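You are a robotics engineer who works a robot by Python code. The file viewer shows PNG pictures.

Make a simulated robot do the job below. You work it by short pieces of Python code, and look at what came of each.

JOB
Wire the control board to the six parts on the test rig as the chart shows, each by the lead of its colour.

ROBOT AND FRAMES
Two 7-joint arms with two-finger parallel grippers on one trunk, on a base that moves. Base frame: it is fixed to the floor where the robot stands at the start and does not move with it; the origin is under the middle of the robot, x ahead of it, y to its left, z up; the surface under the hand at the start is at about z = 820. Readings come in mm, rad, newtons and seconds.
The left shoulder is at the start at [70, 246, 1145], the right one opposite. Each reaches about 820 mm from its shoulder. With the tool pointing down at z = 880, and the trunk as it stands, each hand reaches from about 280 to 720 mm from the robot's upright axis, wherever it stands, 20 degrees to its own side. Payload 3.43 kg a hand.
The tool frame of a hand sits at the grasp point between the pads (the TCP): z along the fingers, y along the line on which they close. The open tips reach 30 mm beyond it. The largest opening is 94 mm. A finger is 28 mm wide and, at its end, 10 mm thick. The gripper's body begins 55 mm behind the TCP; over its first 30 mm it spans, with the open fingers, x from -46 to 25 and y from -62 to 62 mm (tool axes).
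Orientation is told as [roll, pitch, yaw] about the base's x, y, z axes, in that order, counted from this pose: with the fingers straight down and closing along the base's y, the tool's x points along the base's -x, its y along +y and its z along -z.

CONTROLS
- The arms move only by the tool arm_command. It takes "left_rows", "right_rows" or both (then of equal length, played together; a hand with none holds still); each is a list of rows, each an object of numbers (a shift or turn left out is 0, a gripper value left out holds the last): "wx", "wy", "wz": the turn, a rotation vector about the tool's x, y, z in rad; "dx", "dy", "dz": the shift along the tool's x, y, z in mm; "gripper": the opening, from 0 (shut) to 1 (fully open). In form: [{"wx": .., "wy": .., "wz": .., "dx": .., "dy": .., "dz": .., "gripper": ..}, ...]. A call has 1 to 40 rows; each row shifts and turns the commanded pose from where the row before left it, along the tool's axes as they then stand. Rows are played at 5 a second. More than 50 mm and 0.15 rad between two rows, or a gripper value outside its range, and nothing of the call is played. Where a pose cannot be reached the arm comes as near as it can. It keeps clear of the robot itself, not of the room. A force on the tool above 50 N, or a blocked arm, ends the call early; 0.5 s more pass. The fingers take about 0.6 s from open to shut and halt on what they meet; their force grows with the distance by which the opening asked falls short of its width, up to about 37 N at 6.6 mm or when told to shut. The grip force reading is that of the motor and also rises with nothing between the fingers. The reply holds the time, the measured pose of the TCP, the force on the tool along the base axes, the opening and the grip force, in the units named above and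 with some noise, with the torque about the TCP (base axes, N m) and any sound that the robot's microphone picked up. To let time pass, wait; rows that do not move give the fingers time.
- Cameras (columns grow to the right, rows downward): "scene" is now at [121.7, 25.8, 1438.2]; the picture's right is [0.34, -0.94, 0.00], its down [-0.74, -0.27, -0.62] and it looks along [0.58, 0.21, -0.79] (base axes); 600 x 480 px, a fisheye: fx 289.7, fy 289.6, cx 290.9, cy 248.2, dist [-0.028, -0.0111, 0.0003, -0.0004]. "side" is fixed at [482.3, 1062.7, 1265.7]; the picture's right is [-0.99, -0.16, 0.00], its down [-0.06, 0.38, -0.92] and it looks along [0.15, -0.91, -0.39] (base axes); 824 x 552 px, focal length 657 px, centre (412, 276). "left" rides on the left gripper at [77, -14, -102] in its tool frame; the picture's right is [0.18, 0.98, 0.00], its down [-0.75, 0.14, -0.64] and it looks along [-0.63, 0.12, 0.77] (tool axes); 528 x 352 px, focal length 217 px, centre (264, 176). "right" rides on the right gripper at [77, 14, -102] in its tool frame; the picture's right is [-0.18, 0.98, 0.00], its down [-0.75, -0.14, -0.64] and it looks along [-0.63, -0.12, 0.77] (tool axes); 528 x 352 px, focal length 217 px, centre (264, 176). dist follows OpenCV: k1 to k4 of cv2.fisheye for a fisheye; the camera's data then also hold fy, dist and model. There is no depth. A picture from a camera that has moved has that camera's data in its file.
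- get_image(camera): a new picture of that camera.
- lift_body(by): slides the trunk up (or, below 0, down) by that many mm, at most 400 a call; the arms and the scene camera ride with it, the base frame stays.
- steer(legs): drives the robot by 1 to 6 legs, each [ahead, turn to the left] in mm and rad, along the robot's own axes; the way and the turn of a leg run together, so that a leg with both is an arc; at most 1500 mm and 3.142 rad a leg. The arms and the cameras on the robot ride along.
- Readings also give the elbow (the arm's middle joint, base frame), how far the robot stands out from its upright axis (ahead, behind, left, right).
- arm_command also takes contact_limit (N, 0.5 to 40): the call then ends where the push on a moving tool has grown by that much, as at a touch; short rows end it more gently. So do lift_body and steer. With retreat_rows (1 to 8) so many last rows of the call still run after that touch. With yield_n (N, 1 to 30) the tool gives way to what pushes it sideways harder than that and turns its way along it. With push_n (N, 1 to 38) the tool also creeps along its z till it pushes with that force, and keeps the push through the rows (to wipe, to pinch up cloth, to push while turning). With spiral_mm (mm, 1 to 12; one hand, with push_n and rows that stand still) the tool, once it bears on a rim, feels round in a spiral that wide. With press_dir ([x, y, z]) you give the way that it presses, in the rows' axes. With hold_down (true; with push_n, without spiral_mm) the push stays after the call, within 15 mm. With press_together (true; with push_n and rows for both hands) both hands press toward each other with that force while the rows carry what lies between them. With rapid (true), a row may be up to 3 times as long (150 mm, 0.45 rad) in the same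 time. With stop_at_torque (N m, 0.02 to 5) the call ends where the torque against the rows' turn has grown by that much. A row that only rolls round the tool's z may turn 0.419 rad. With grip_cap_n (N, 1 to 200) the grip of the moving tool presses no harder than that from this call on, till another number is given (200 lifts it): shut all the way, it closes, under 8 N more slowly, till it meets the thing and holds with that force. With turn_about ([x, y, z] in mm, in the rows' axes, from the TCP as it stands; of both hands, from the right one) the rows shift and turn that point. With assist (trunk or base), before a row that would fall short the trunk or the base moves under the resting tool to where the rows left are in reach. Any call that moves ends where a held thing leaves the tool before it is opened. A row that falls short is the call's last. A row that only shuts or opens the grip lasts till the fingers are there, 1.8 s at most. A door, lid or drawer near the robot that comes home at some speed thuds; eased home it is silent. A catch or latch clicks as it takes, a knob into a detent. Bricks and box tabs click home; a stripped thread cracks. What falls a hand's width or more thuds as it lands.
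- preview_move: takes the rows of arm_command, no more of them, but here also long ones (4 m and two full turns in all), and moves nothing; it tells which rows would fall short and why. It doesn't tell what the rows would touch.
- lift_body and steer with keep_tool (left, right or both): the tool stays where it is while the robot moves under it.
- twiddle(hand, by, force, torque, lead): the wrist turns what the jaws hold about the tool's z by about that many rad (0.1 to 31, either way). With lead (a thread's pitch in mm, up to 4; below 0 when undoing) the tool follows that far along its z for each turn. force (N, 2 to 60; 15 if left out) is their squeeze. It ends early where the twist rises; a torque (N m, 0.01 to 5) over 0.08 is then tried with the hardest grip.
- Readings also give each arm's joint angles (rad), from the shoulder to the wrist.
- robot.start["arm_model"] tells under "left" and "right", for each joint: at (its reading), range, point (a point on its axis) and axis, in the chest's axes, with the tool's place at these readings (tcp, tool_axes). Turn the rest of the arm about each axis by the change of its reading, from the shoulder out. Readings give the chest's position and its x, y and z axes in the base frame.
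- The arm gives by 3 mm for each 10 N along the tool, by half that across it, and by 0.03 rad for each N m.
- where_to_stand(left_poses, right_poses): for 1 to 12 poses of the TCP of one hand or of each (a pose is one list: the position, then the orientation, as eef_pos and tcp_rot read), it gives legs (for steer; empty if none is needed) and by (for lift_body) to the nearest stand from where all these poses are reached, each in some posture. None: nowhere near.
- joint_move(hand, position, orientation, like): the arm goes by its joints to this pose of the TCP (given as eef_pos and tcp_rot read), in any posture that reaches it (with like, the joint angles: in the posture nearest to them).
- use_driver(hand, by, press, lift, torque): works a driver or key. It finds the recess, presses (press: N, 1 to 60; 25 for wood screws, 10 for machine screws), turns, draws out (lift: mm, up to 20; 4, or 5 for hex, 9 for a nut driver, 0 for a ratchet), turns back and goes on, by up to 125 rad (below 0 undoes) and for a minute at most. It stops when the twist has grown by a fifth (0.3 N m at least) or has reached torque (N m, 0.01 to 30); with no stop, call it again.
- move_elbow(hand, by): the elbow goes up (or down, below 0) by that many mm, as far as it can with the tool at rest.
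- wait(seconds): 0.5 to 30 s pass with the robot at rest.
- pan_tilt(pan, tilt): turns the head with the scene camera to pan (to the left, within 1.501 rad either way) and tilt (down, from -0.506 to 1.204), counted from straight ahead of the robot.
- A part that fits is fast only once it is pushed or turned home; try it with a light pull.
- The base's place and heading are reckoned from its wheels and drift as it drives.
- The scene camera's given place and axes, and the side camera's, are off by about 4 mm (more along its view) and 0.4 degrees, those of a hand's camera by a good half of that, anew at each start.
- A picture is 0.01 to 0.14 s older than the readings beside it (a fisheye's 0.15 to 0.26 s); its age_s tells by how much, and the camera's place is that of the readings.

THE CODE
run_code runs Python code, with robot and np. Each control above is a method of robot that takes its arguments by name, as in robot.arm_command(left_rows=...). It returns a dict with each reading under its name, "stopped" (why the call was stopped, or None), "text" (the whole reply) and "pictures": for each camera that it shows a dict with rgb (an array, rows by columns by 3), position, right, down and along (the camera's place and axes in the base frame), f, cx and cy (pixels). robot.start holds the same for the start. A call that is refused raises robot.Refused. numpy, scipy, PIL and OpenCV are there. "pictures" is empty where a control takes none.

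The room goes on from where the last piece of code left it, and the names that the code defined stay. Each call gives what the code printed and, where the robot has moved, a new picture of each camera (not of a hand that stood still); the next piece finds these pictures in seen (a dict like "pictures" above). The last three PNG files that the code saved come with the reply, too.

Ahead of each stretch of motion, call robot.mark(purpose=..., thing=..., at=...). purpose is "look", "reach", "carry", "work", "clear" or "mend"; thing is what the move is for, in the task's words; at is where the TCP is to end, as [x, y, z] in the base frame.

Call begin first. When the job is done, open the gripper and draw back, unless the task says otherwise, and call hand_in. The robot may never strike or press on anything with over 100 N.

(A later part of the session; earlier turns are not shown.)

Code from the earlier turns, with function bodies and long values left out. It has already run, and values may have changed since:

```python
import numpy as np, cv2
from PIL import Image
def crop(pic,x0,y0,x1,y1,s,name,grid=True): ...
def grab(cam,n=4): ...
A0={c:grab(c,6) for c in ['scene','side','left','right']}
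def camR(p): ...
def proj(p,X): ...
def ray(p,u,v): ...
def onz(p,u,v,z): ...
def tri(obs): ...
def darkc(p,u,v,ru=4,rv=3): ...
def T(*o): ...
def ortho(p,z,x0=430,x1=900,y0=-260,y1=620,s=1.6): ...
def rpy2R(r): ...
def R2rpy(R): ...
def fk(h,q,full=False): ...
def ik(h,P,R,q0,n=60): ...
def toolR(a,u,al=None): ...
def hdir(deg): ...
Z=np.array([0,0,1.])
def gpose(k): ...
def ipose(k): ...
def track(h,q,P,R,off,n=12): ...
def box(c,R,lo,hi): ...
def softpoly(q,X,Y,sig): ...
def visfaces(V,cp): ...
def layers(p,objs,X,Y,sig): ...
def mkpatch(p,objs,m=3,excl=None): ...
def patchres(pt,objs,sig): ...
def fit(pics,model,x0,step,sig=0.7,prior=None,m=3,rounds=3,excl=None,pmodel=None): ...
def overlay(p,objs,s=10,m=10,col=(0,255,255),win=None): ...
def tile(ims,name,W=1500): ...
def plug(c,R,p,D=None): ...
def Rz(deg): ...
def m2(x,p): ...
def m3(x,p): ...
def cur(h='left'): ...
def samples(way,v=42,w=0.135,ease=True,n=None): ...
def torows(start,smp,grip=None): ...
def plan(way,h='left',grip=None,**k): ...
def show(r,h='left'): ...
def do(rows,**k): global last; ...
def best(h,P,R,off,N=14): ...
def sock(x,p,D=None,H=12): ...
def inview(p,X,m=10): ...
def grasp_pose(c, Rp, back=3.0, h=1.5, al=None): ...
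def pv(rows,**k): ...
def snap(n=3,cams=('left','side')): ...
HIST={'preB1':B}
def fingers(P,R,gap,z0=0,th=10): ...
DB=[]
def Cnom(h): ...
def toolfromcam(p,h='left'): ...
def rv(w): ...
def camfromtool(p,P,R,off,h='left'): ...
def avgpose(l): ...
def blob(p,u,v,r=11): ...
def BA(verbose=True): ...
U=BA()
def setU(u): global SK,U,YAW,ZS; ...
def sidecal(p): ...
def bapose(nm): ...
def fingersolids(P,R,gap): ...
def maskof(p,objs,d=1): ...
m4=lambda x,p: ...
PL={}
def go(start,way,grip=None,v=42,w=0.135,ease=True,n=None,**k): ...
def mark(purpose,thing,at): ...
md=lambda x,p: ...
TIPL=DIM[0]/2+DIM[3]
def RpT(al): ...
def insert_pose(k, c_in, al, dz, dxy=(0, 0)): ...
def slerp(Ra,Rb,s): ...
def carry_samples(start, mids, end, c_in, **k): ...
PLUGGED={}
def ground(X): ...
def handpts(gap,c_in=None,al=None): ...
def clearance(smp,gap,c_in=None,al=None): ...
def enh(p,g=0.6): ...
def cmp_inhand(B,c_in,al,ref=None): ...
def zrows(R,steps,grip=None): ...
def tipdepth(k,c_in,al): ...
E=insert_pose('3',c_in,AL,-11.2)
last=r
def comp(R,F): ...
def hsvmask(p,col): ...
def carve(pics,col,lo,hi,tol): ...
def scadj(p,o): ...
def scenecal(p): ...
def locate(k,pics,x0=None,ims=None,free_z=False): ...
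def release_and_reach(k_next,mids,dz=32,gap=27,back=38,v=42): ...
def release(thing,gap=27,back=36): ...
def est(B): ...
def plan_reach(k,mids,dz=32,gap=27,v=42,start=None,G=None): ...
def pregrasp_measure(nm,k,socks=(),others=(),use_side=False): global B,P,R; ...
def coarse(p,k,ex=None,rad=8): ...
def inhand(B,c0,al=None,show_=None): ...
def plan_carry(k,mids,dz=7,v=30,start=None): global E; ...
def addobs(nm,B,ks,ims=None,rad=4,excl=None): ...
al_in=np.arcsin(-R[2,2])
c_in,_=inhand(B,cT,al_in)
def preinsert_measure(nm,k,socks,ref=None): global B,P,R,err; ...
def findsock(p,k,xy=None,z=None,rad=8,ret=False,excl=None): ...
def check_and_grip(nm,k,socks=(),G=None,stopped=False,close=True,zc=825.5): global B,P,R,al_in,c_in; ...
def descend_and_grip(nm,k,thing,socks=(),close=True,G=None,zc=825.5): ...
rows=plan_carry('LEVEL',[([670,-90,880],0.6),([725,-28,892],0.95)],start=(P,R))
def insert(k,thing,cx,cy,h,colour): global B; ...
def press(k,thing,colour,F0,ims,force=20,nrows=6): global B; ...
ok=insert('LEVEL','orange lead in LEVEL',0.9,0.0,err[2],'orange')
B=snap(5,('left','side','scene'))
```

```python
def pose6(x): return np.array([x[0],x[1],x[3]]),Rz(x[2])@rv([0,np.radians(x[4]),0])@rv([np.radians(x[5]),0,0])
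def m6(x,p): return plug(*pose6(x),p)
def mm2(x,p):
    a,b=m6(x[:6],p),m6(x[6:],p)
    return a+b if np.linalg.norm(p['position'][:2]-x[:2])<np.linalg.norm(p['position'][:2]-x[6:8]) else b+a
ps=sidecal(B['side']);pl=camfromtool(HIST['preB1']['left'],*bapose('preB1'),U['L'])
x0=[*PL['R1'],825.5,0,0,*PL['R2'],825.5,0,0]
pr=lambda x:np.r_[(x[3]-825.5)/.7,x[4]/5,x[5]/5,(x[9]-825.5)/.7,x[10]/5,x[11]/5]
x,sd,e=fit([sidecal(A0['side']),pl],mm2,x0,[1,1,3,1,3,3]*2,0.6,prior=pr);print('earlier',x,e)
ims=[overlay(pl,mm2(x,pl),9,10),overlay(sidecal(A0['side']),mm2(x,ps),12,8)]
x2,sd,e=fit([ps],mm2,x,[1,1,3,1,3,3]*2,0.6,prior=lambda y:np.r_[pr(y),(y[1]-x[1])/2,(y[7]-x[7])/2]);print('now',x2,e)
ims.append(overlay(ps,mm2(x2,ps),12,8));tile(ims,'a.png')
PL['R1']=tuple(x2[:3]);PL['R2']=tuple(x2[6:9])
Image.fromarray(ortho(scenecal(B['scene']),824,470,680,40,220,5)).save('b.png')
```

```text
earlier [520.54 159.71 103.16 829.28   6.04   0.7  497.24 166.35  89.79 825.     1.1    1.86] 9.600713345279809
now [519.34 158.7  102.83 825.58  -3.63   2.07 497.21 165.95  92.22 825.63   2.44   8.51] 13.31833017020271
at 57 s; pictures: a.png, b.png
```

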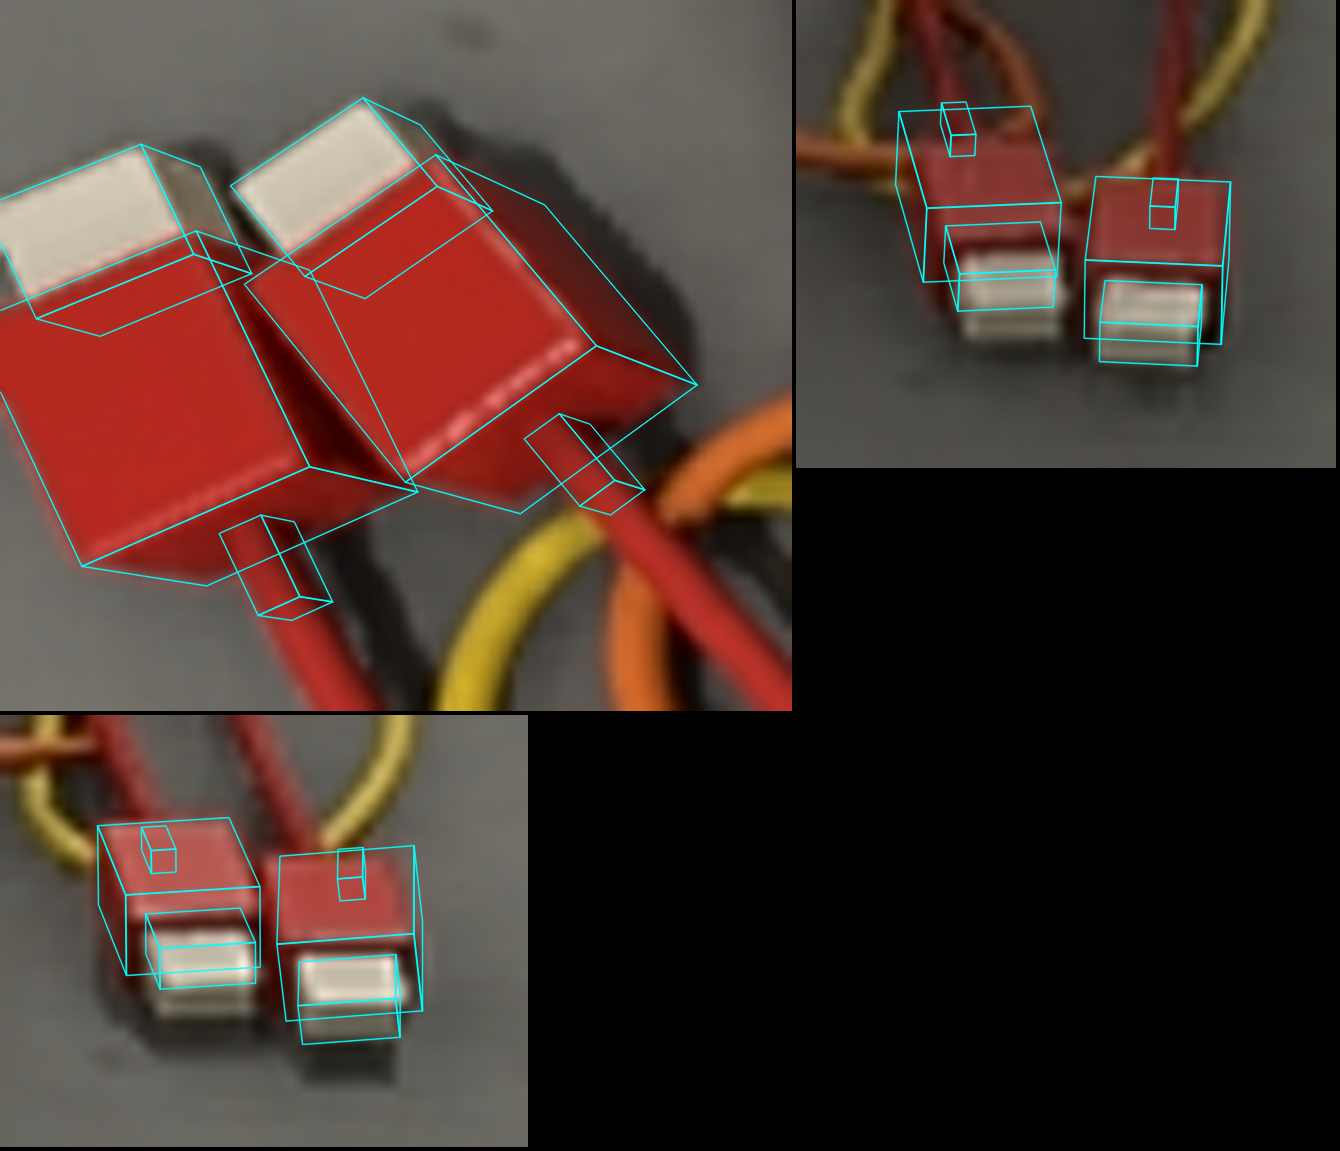

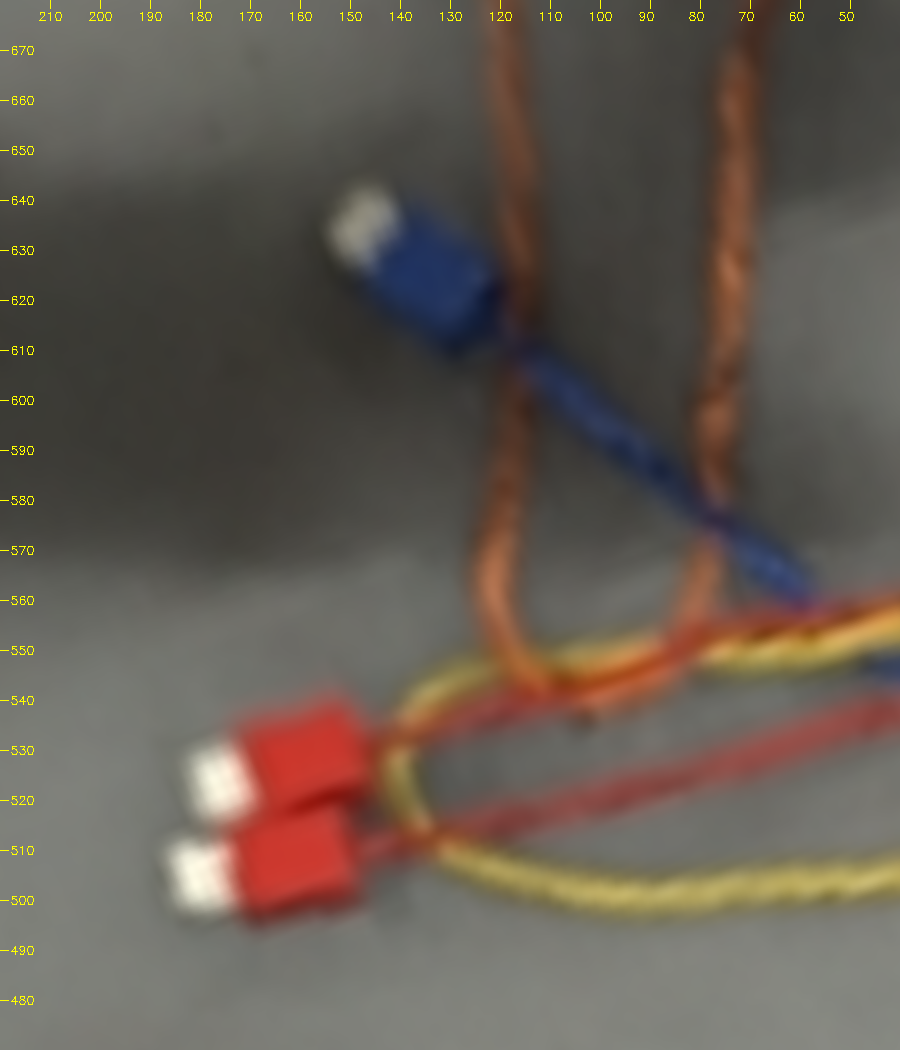

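```python
PL['R1']=(521.5,160,103);PL['R2']=(501,163,98)
Rg=toolR(hdir(101),Z);a=hdir(101);n=np.cross(a,Z)   # n: to the far side
def corner2tcp(c,R): return np.array(c,float)-R@np.array([-14,0,30])
c2=np.array([*PL['R2'][:2],828])-a*(11.65+6)+n*(19+5.2)
Gn=(corner2tcp(c2,Rg)-Rg[:,2]*45,Rg);print(n,c2,Gn[0])
rows,pre=plan_reach('R1',[([635,20,965],0.25),([555,70,925],0.85)],dz=0,gap=38,G=Gn)
t=pv(rows);print(len(rows),t)
if 'every row' in t:
    mark('reach','red lead, far plug',pre[0]);r=do(rows);print(pre[0],R2rpy(pre[1]))
    B=snap(4,('left','side','scene'));HIST['preR1']=B;crop(B['left'],190,50,330,180,8,'a.png')
```

```text
[ 0.98  0.19 -0.  ] [528.12 150.29 828.  ] [537.37 102.73 886.93]
  fing [55, 77, 91, 100, 102, 101, 100, 97, 92, 87, 81, 75, 69, 63, 51, 38, 32]
  body [124, 139, 156, 168, 171, 172, 172, 169, 160, 150, 139, 128, 117, 105, 87, 70, 63]
  cam [101, 123, 150, 171, 185, 195, 205, 212, 214, 215, 214, 212, 208, 203, 190, 176, 169]
17 every row is in reach
t 61.3 stop None pos [535.6, 100.8, 887.1] rot [0.009, 0.87, -1.369] F [-0.9, 0.3, -0.5] T [-0.01, 0.02, -0.01] gap 38.0 0.1 q [2.044, -0.157, 0.759, 1.738, -0.377, -1.92, 0.667]
  | ["left joints allow a turn about the tool's z of: [4.363, -0.698]"]
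[537.37 102.73 886.93] [ 0.    0.87 -1.38]
at 61 s; pictures: scene, left, side, a.png
```

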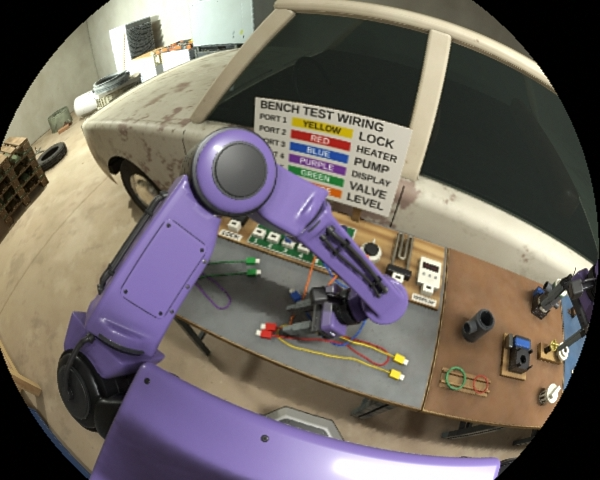

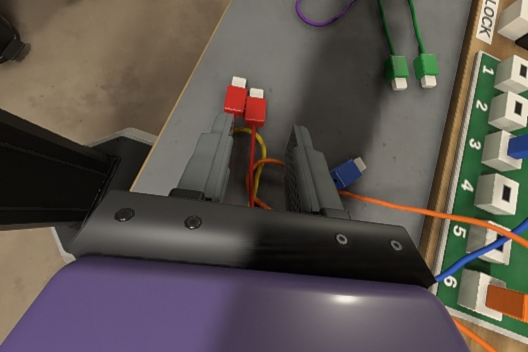

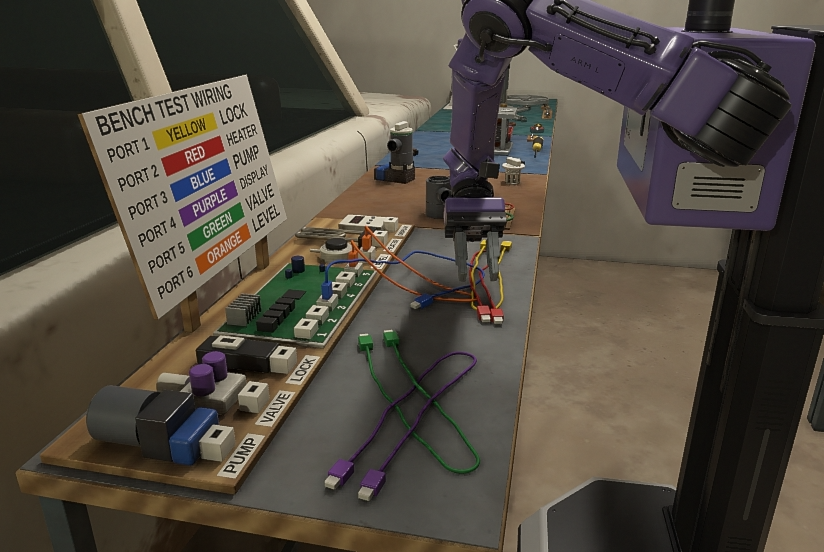

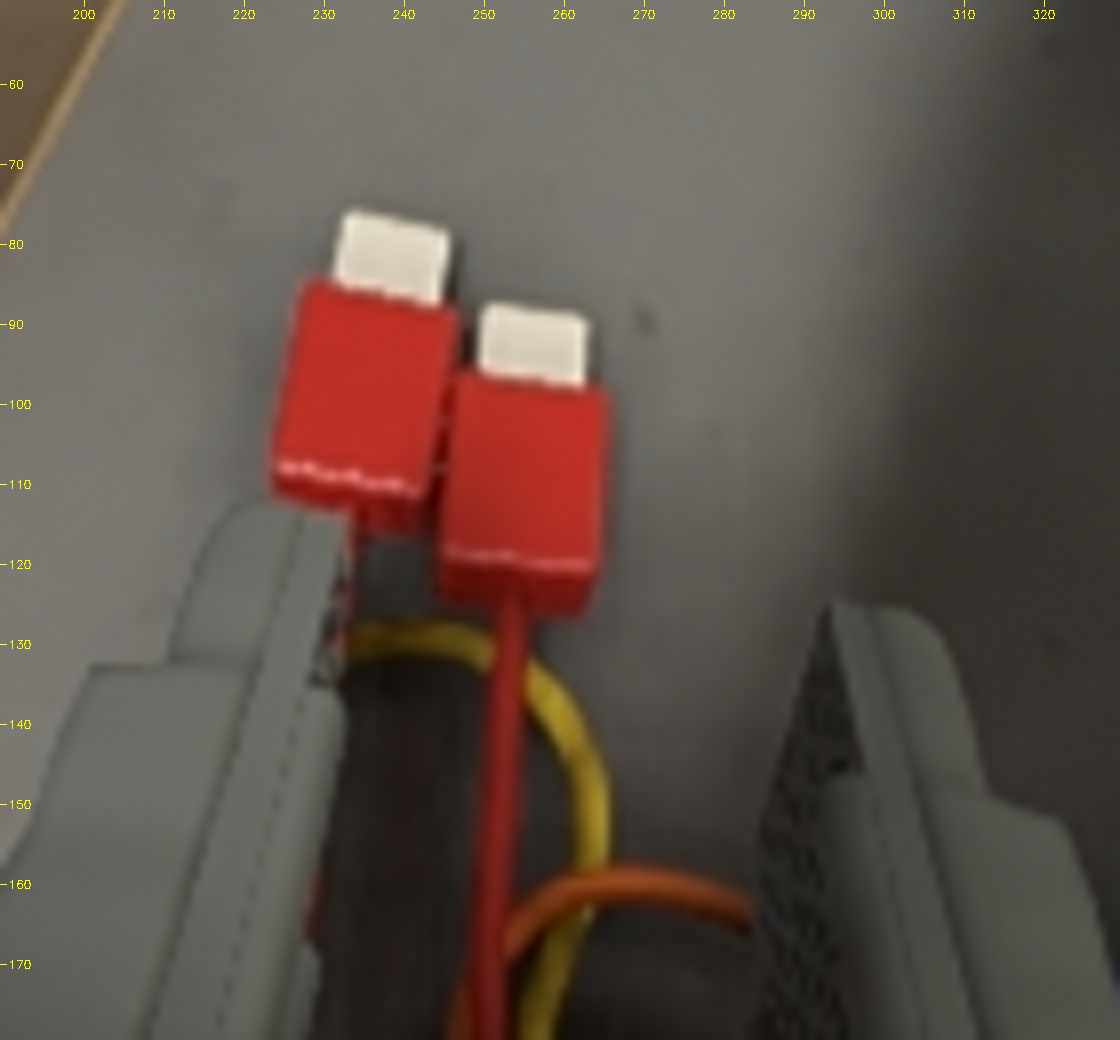

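```python
ims=[];addobs('preR1',B,['4'],ims);setU(BA(False));P,R=bapose('preR1');print(P,U['hp'][-1])
p=camfromtool(B['left'],P,R,U['L']);ps=sidecal(B['side']);ex=maskof(p,fingersolids(P,R,38)[::2],1)
for u_,v_ in[(256,108),(235,98),(256,88),(239,77)]:print(onz(p,u_+.5,v_+.5,831),)
c1=onz(p,255.5,109,831);c2=onz(p,235.5,98.5,831)
x0=[c1[0],c1[1],105,825.5,0,0,c2[0],c2[1],100,825.5,0,0]
pr=lambda x:np.r_[(x[3]-825.5)/.5,x[4]/3,x[5]/1,(x[9]-825.5)/.3,x[10]/2,x[11]/1]
x,sd,e=fit([p],mm2,x0,[1,1,3,1,3,3]*2,0.6,prior=pr,excl=[ex],rounds=2);print('hand',x,e)
x2,sd,e=fit([p,ps],mm2,x,[1,1,3,1,3,3]*2,0.6,prior=pr,excl=[ex,None],rounds=2);print('both',x2,sd,e)
ims+=[overlay(p,mm2(x2,p),10,8),overlay(ps,mm2(x2,ps),14,6)]
for k in['G1','G2']:PL[k]=tuple(locate(k,[p],None,ims))
tile(ims,'a.png')
```

```text
obs 4 [-0.66 -0.42] 11.6
[535.98 101.23 887.06] [ 0.08  0.1   0.17  0.   -0.    0.  ]
[520.17 162.59 831.  ]
[499.94 164.41 831.  ]
[514.04 180.86 831.  ]
[496.47 184.94 831.  ]
hand [519.88 161.02 105.37 826.08   4.19   2.84 500.53 163.97  99.37 825.98  -0.63  -3.37] 8.528193901151262
both [519.54 161.31 105.23 825.52   4.53   2.64 499.86 164.89  99.87 824.41  -0.27  -1.54] [0.05 0.04 0.17 0.07 0.24 0.45 0.05 0.05 0.18 0.09 0.3  0.41] 9.714373709602249
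G1 [675.   280.93 -67.66] [0.06 0.05 0.25] 7.7
G2 [643.23 263.95 -67.72] [0.06 0.05 0.23] 7.4
at 61 s; pictures: a.png
```

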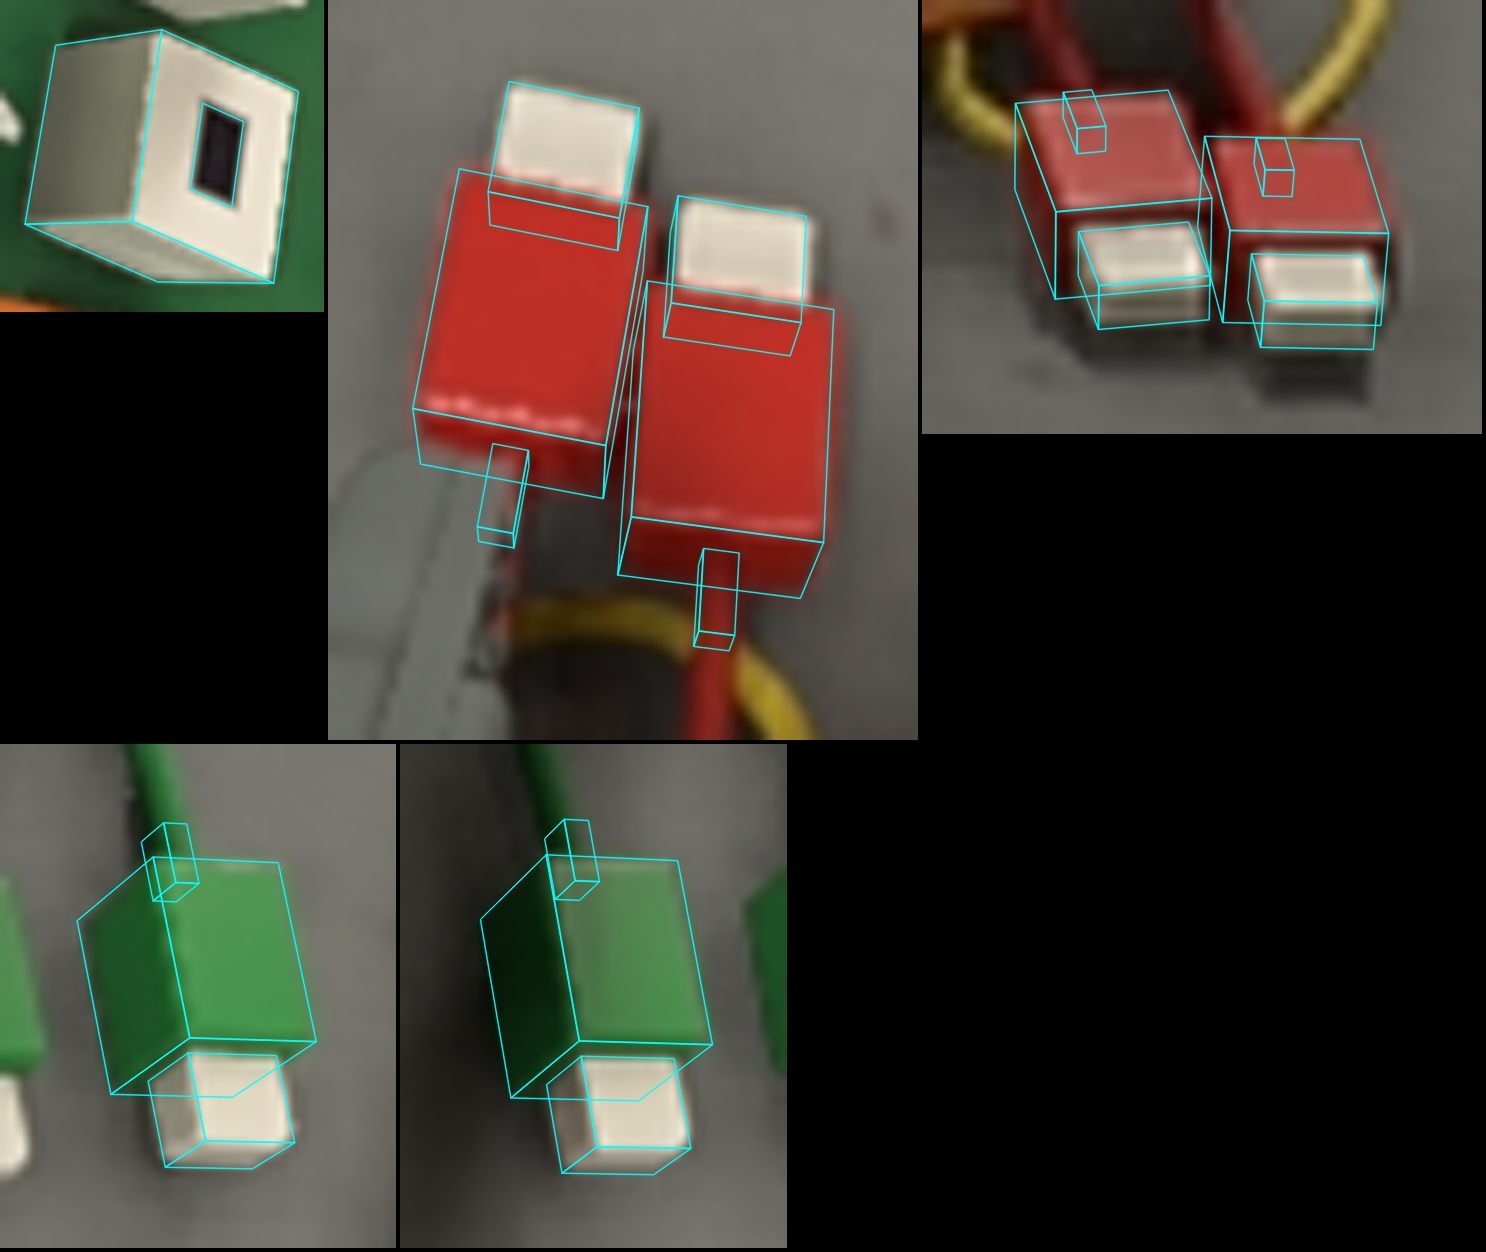

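```python
PL['R1']=(519.7,161.2,105.3);PL['R2']=(500.2,164.4,99.5)
a2=hdir(99.5);n2=np.cross(a2,Z);Rg=toolR(hdir(102),Z)
rear=np.array([500.2,164.4,828.3])-11.65*a2
cA=rear-7*a2+n2*(19+4);cB=rear-2.3*a2+n2*23;cC=cB+20*hdir(126)
mark('work','near red plug, nudged aside to make room',corner2tcp(cC,Rg))
way=[(corner2tcp(cA-8*a2+[0,0,6],Rg),Rg),(corner2tcp(cA,Rg),Rg),(corner2tcp(cB,Rg),Rg),(corner2tcp(cC,Rg),Rg)]
r=go((P,R),way,v=6,contact_limit=5);print(way[-1][0])
B=snap(3);crop(B['left'],190,60,330,190,7,'a.png');crop(B['side'],450,270,530,345,10,'b.png')
```

```text
t 64.8 stop None pos [517.0, 157.0, 858.2] rot [-0.005, 0.877, -1.369] F [0.8, 0.0, 0.5] T [-0.02, 0.04, -0.01] gap 38.0 0.1 q [2.004, -0.049, 0.679, 1.888, -0.55, -1.796, 0.674]
  | ["left joints allow a turn about the tool's z of: [4.538, -1.222]"]
[516.34 156.94 858.31]
at 65 s; pictures: scene, left, side, a.png, b.png
```

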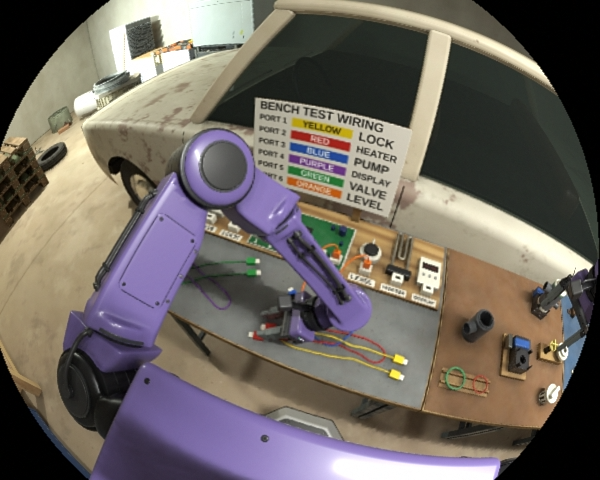

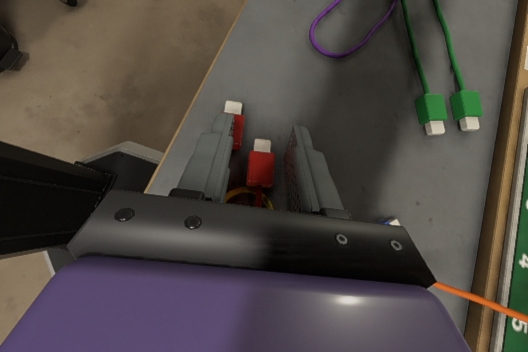

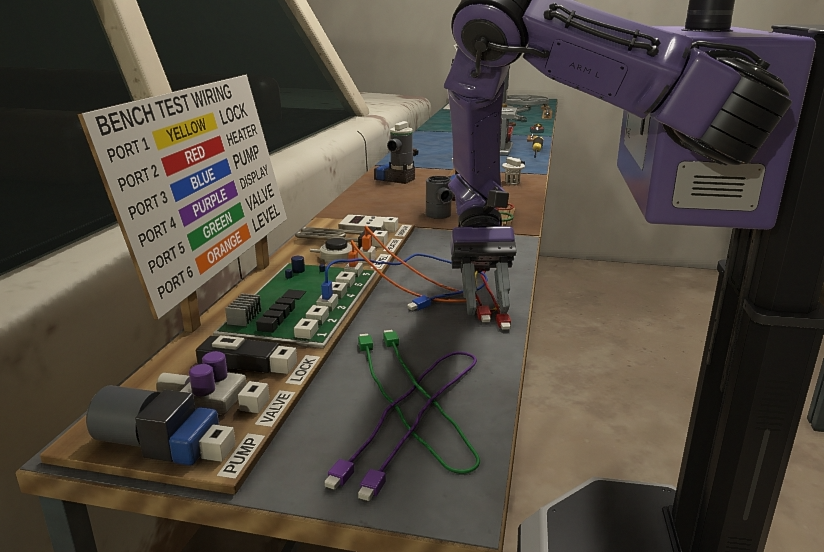

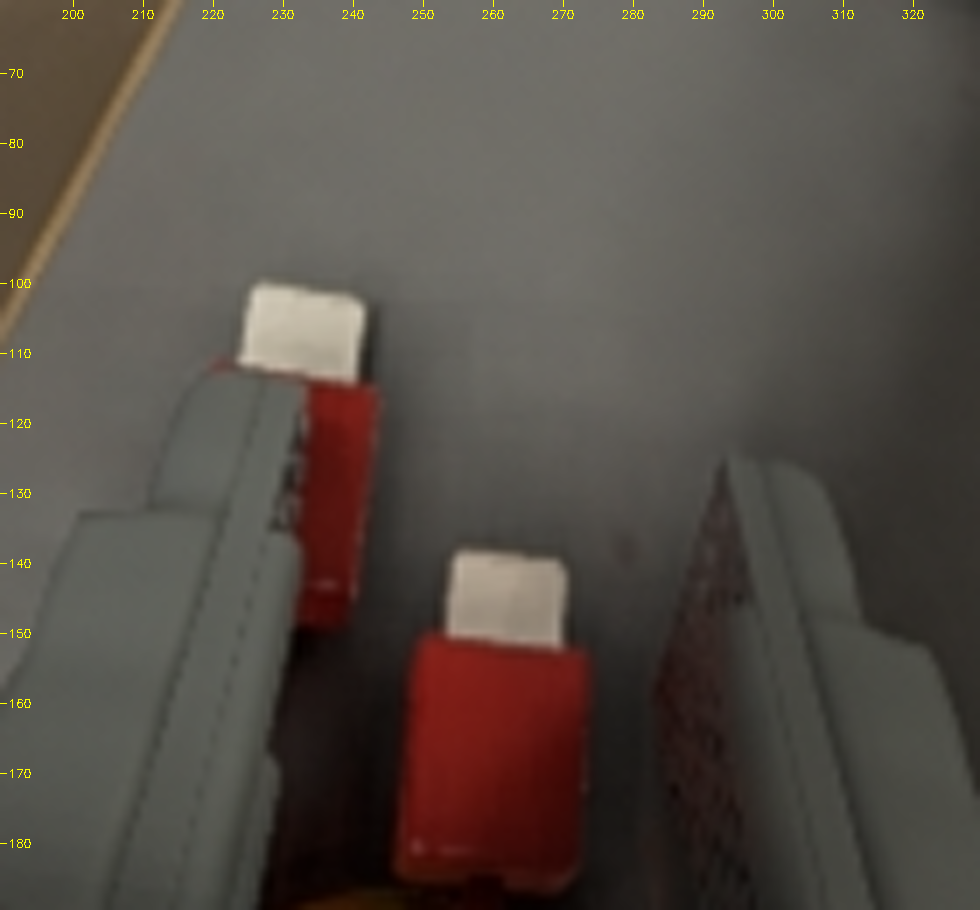

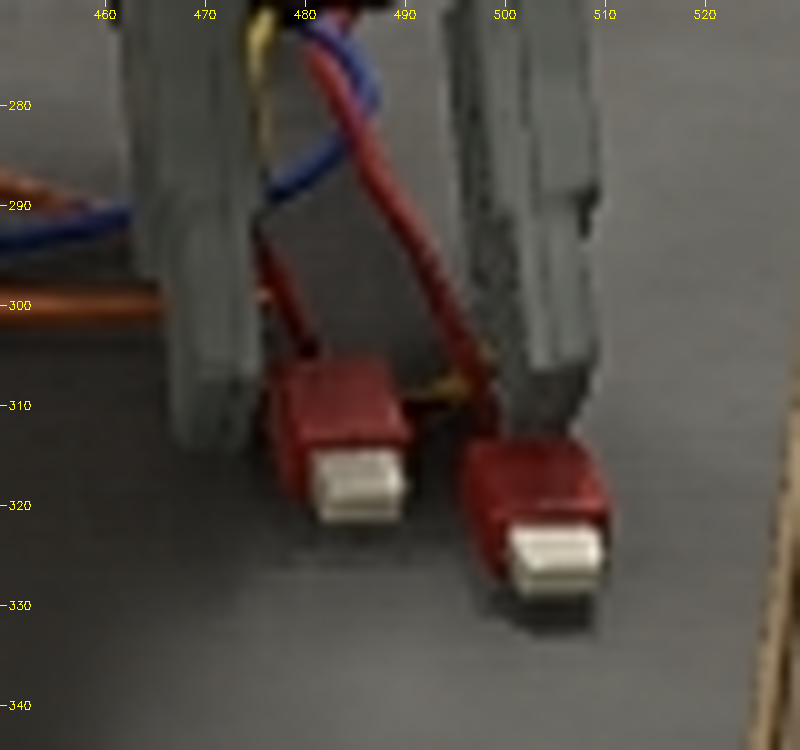

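```python
HIST['nudge']=B;a=est(B);P=.5*(a[0]+way[-1][0]);R=a[1]
p=camfromtool(B['left'],P,R,U['L']);ps=sidecal(B['side']);ex=maskof(p,fingersolids(P,R,38)[::2]+[box(P,R,[0,-40,-60],[16.5,-19+1.8,3])],1)
ims=[]
x1,sd,e=fit([p],m6,[519.7,161.2,105.3,826.3,4.5,0],[1,1,3,1,3,3],0.6,excl=[ex],prior=lambda x:np.r_[(x[3]-826.3)/.3,(x[4]-4.5)/3,x[5]/1],rounds=2);print(x1,sd,e)
x1b,sd,e=fit([p,ps],m6,x1,[1,1,3,1,3,3],0.6,excl=[ex,None],prior=lambda x:np.r_[(x[3]-826.3)/1,(x[4]-4.5)/3,x[5]/1],rounds=2);print(x1b,sd,e)
c2=onz(p,234,101.5,828)-TIPL*hdir(106)
x2,sd,e=fit([p],m3,[c2[0],c2[1],106],[1,1,3],0.6,excl=[ex],rounds=2);print(x2,e);PL['R2']=tuple(x2)
print('lateral',(x2[:2]-x1[:2])@np.cross(hdir(x1[2]),Z)[:2],'along',(x2[:2]-x1[:2])@hdir(x1[2])[:2])
tile([overlay(p,m6(x1b,p)+m3(x2,p),9,8),overlay(ps,m6(x1b,ps)+m3(x2,ps),14,8)],'a.png')
```

```text
[519.36 161.49 103.16 826.17   5.63  -0.54] [0.06 0.1  0.2  0.28 0.43 0.53] 8.822307568581236
[519.27 161.56 103.44 825.85   5.34  -0.54] [0.06 0.05 0.2  0.14 0.41 0.54] 8.995924892368814
[489.66 181.33 104.26] 7.890860500886385
lateral -24.400407173428768 along 26.084405184733463
at 65 s; pictures: a.png
```

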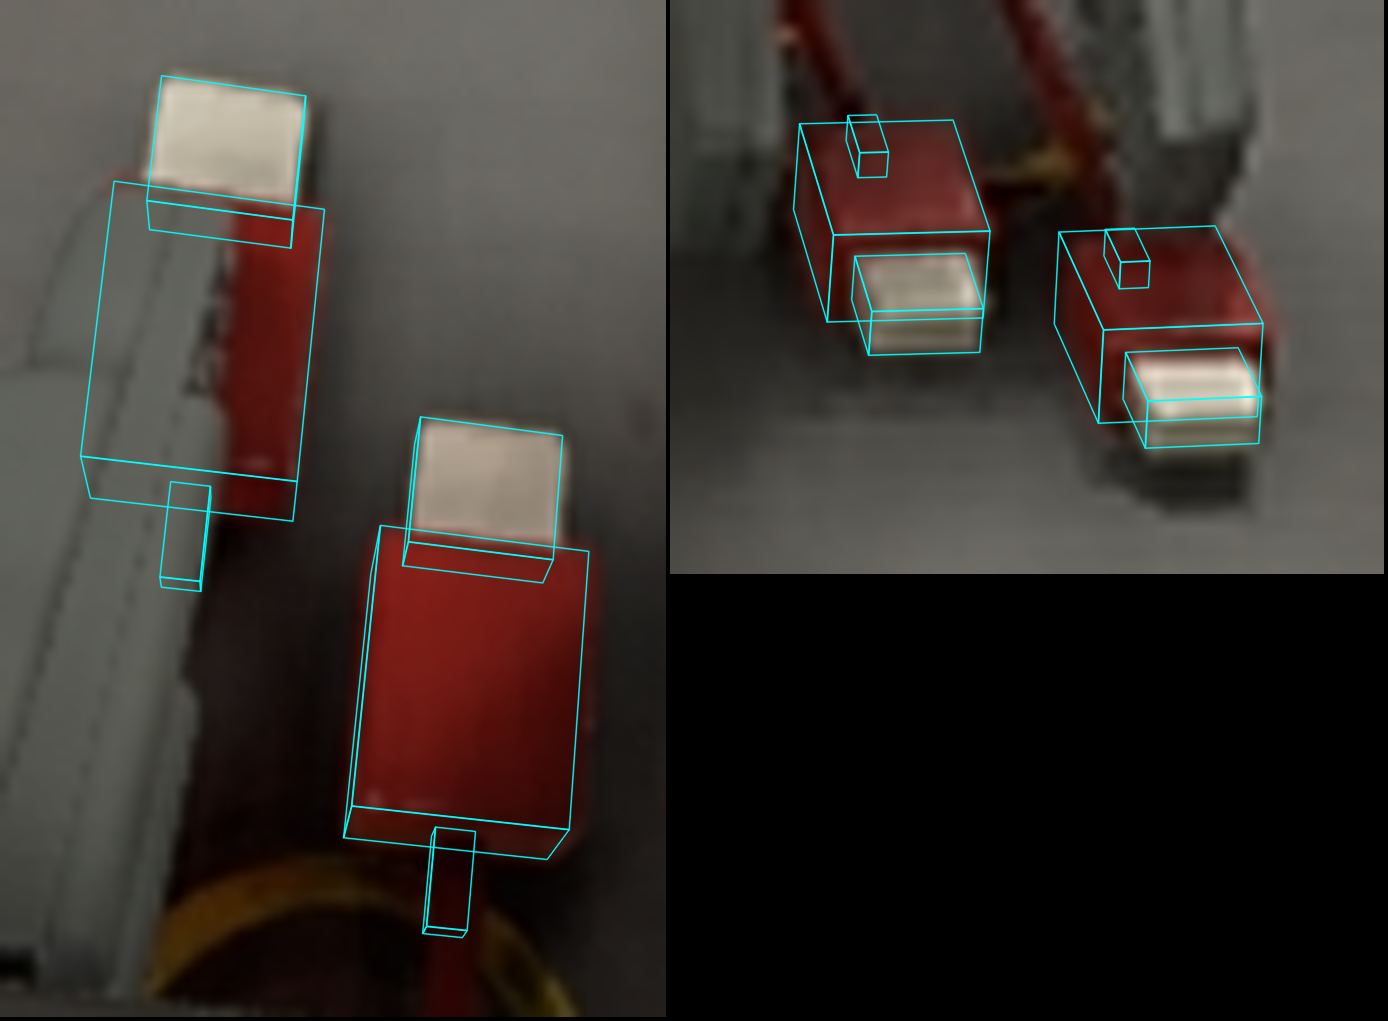

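```python
def check_and_grip6(nm,x0,G,stopped=False,close=True,socks=(),zs=.3,ps_=1.5):
    global B,P,R,c_in,al_in
    B=snap();HIST['g'+nm]=B;ims=[]
    if len(socks):addobs('g'+nm,B,socks)
    if 'g'+nm in [d[0] for d in DB]:setU(BA(False));P,R=bapose('g'+nm)
    else:a=est(B);P=.5*(a[0]+G[0]) if not stopped else a[0];R=a[1]
    p=camfromtool(B['left'],P,R,U['L']);x0=np.array(x0,float)
    ex=maskof(p,fingersolids(P,R,B['gap'])[0:1]+[box(P,R,[0,-40,-60],[16.5,-B['gap']/2+2.4,3])],0)
    x,sd,e=fit([p],m6,x0,[1,1,3,1,3,3],0.6,excl=[ex],prior=lambda x:np.r_[(x[3]-x0[3])/zs,(x[4]-x0[4])/ps_,(x[5]-x0[5])/1],rounds=2)
    c,Rp=pose6(x);cT=R.T@(c-P);aT=R.T@Rp[:,0];al_in=np.arctan2(aT[0],aT[2]);ims.append(overlay(p,m6(x,p),10,12))
    print(' P',P,'plug',x,'in tool',cT,'alpha',np.degrees(al_in),'corner z',(P+R@[-14,0,30])[2])
    if close and not stopped and abs(cT[1])<3:
        r=do([{'gripper':0.}]);B=snap();HIST['c'+nm]=B;c_in,_=inhand(B,cT,al_in,show_=ims)
    tile(ims,'a.png')
xR=[519.3,161.5,103.5,826.3,5,0];G=grasp_pose(*pose6(xR),back=3.5,h=1.3);print(G[0],R2rpy(G[1]))
mark('reach','red lead, far plug',G[0])
r=go((P,R),[(G[0]+[0,0,8]+hdir(103.5)*2,G[1]),G],v=5,grip=22/94,contact_limit=5)
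check_and_grip6('R1',xR,G,bool(r['stopped']))
```

```text
[522.84 146.75 853.53] [-0.    0.79 -1.34]
t 66.3 stop None pos [522.5, 148.4, 853.7] rot [-0.004, 0.785, -1.333] F [-0.3, 0.9, 2.5] T [0.03, 0.07, -0.01] gap 21.9 0.1 q [2.004, 0.002, 0.703, 1.888, -0.597, -1.726, 0.651]
  | ["left joints allow a turn about the tool's z of: [4.538, -1.396]"]
 P [523.   147.3  853.86] plug [518.5  159.43 106.96 826.43   0.68   0.83] in tool [-10.29  -1.43  28.5 ] alpha 44.35084462148031 corner z 822.7421238679399
t 67.2 stop None pos [522.4, 148.2, 853.8] rot [-0.004, 0.783, -1.338] F [-0.8, 0.2, 1.5] T [0.06, 0.05, -0.01] gap 16.6 36.5 q [2.004, 0.0, 0.703, 1.887, -0.595, -1.728, 0.649]
  | ["left joints allow a turn about the tool's z of: [4.538, -1.396]"]
 inhand d [0.73] 9.7 c [-9.78  0.   29.02]
at 67 s; pictures: scene, left, side, a.png
```

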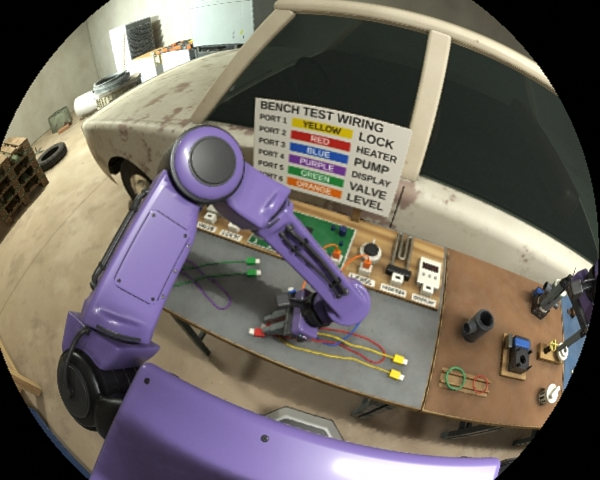

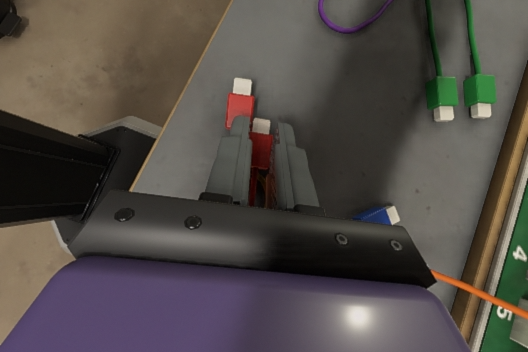

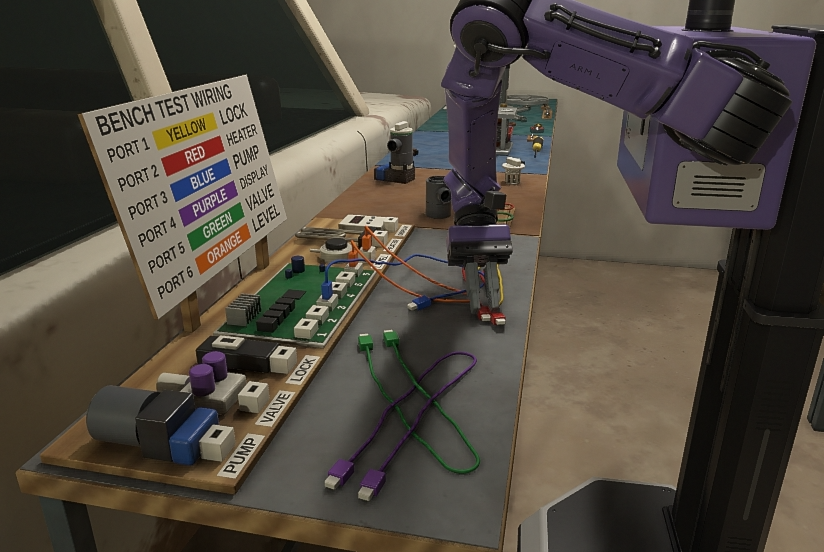

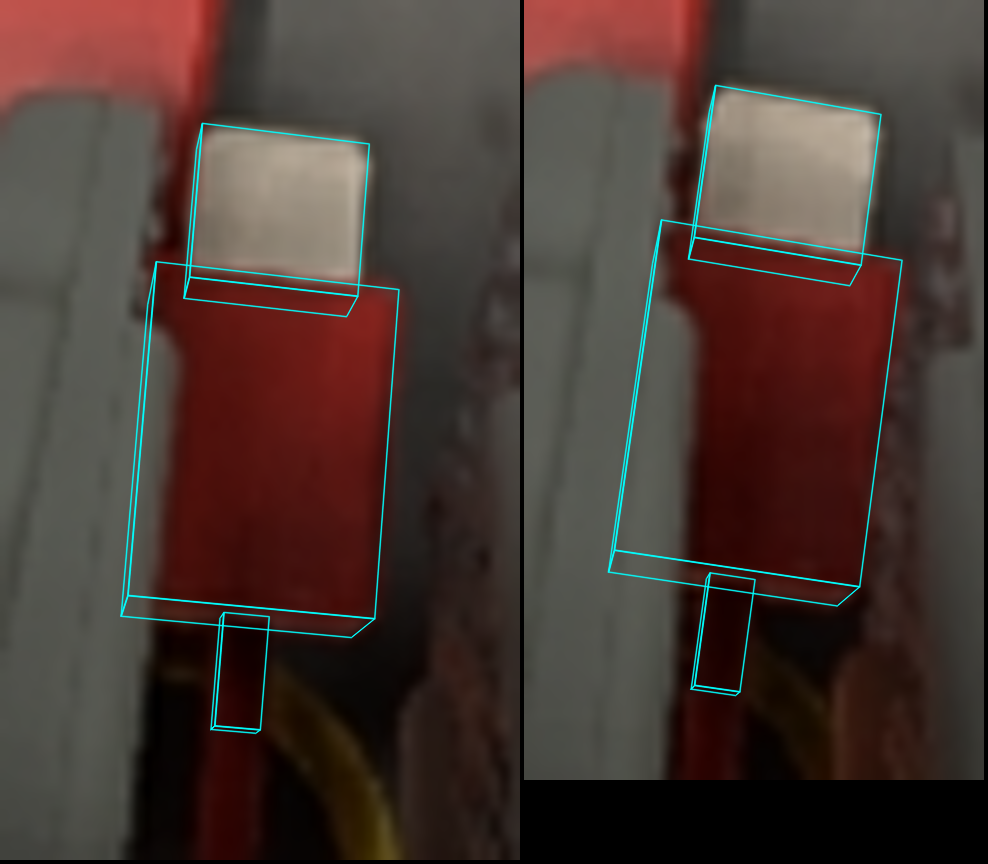

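```python
B=snap(6);HIST['cR1']=B
p=camfromtool(B['left'],P,R,U['L']);ps=sidecal(B['side'])
exl=maskof(p,fingersolids(P,R,B['gap'])[0:1]+[box(P,R,[0,-40,-60],[16.5,-B['gap']/2+2.6,3])],0)
ims=[]
def mh(x,p): 
    return plug(P+R@np.array([x[0],0,x[1]]),R@RpT(np.radians(x[2])),p)
for al0 in(40,44):
    x,sd,e=fit([p],mh,[-9.8,29,al0],[1,1,3],0.6,excl=[exl],rounds=2,m=2,prior=lambda x:np.array([((P+R@[x[0],0,x[1]])[2]-826)/.5]));print(x,sd,e,(P+R@[x[0],0,x[1]]))
ims+=[overlay(enh(p),mh(x,p),9,12),overlay(ps,mh(x,ps)+fingersolids(P,R,B['gap'])[:3:2],16,win=(472,295,512,332)),cv2.resize(enh(ps)['rgb'][295:332,472:512],None,fx=16,fy=16,interpolation=cv2.INTER_CUBIC)]
ims+=[cv2.resize(enh(HIST['nudge']['side'])['rgb'][295:332,472:512],None,fx=16,fy=16,interpolation=cv2.INTER_CUBIC)]
tile(ims,'a.png',1400)
```

```text
[-9.95 29.19 46.74] [0.17 0.32 0.61] 9.511068347288013 [519.71 160.49 826.18]
[-9.95 29.2  46.7 ] [0.17 0.32 0.61] 9.511010998406384 [519.71 160.49 826.17]
at 67 s; pictures: a.png
```

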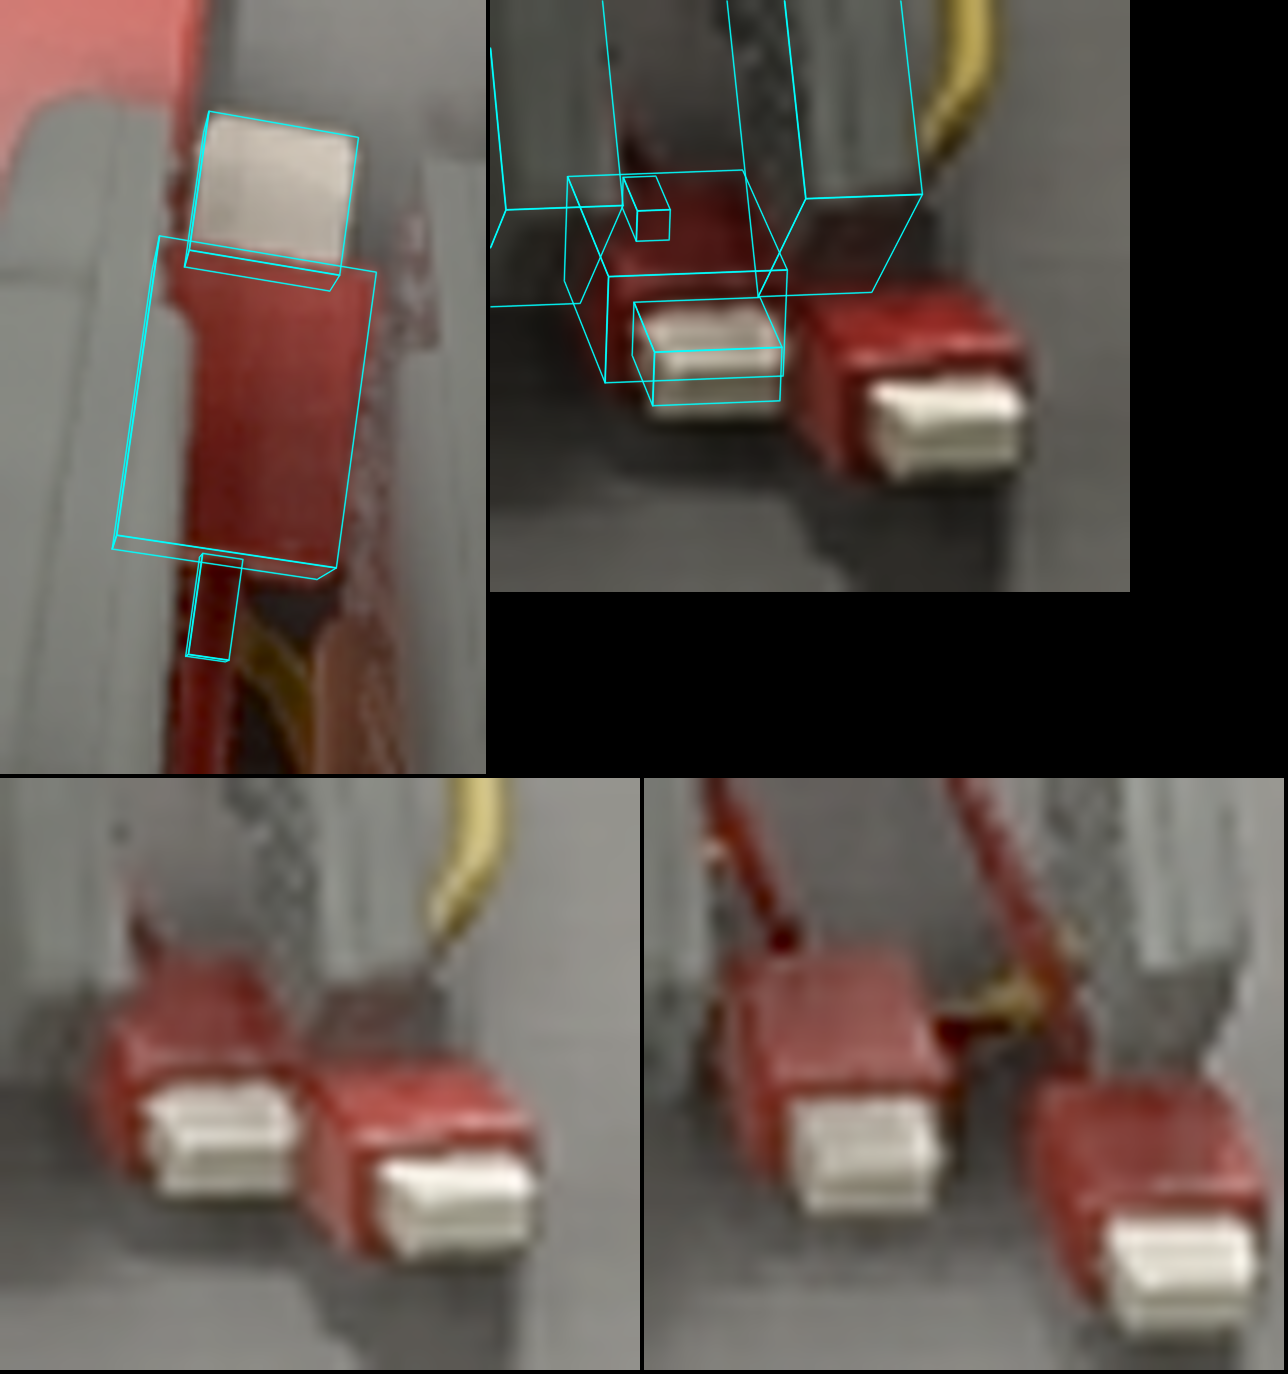

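```python
c_in=np.array([-10.4,0,29.8]);al_in=np.radians(44.5);c_in,_=inhand(B,c_in,al_in)
rows=plan_carry('HEATER',[([545,120,895],0.25),([610,20,935],0.6),([685,-72,920],0.88),([726,-93,893],0.98)],start=(P,R),v=36)
if 'every row' in pv(rows):
    mark('carry','red lead to HEATER',E[0]);r=do(rows)
    preinsert_measure('piR1','HEATER',['HEATER','DISPLAY'])
```

```text
inhand d [0.2] 9.7 c [-10.26   0.    29.95]
  fing [8, 24, 43, 58, 69, 80, 90, 98, 102, 101, 98, 93, 87, 80, 58, 34, 17]
  body [47, 67, 90, 110, 126, 141, 155, 167, 172, 170, 164, 157, 149, 139, 122, 104, 95]
  cam [147, 165, 182, 194, 202, 207, 211, 212, 206, 194, 179, 162, 144, 124, 97, 73, 62]
  plug [4, 20, 36, 49, 59, 68, 76, 82, 86, 87, 85, 82, 77, 72, 43, 14, 6]
17 every row is in reach [707.98 -94.88 897.34]
t 71.0 stop None pos [706.0, -94.9, 898.4] rot [0.001, -0.778, -0.059] F [-1.4, 0.1, -0.5] T [-0.03, 0.04, -0.01] gap 16.6 37.0 q [2.037, -0.244, 0.826, 1.587, -1.702, -1.059, 2.332]
  | ["left joints allow a turn about the tool's z of: [3.142, -0.698]"]
 obs HEATER [-0.01  3.82] 14.6
 obs DISPLAY [-0.77  1.02] 11.7
 hp [ 4.3  -3.13 -1.62 -1.22 -0.23  1.16] L [-1.76  3.2   0.65] ZS 853.52
 tip-hole [ 2.5  -4.08  4.91] tilt deg [ 0.08 -0.07] yaw err -0.18473753440383156
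at 71 s; pictures: scene, left, side, a.png
```

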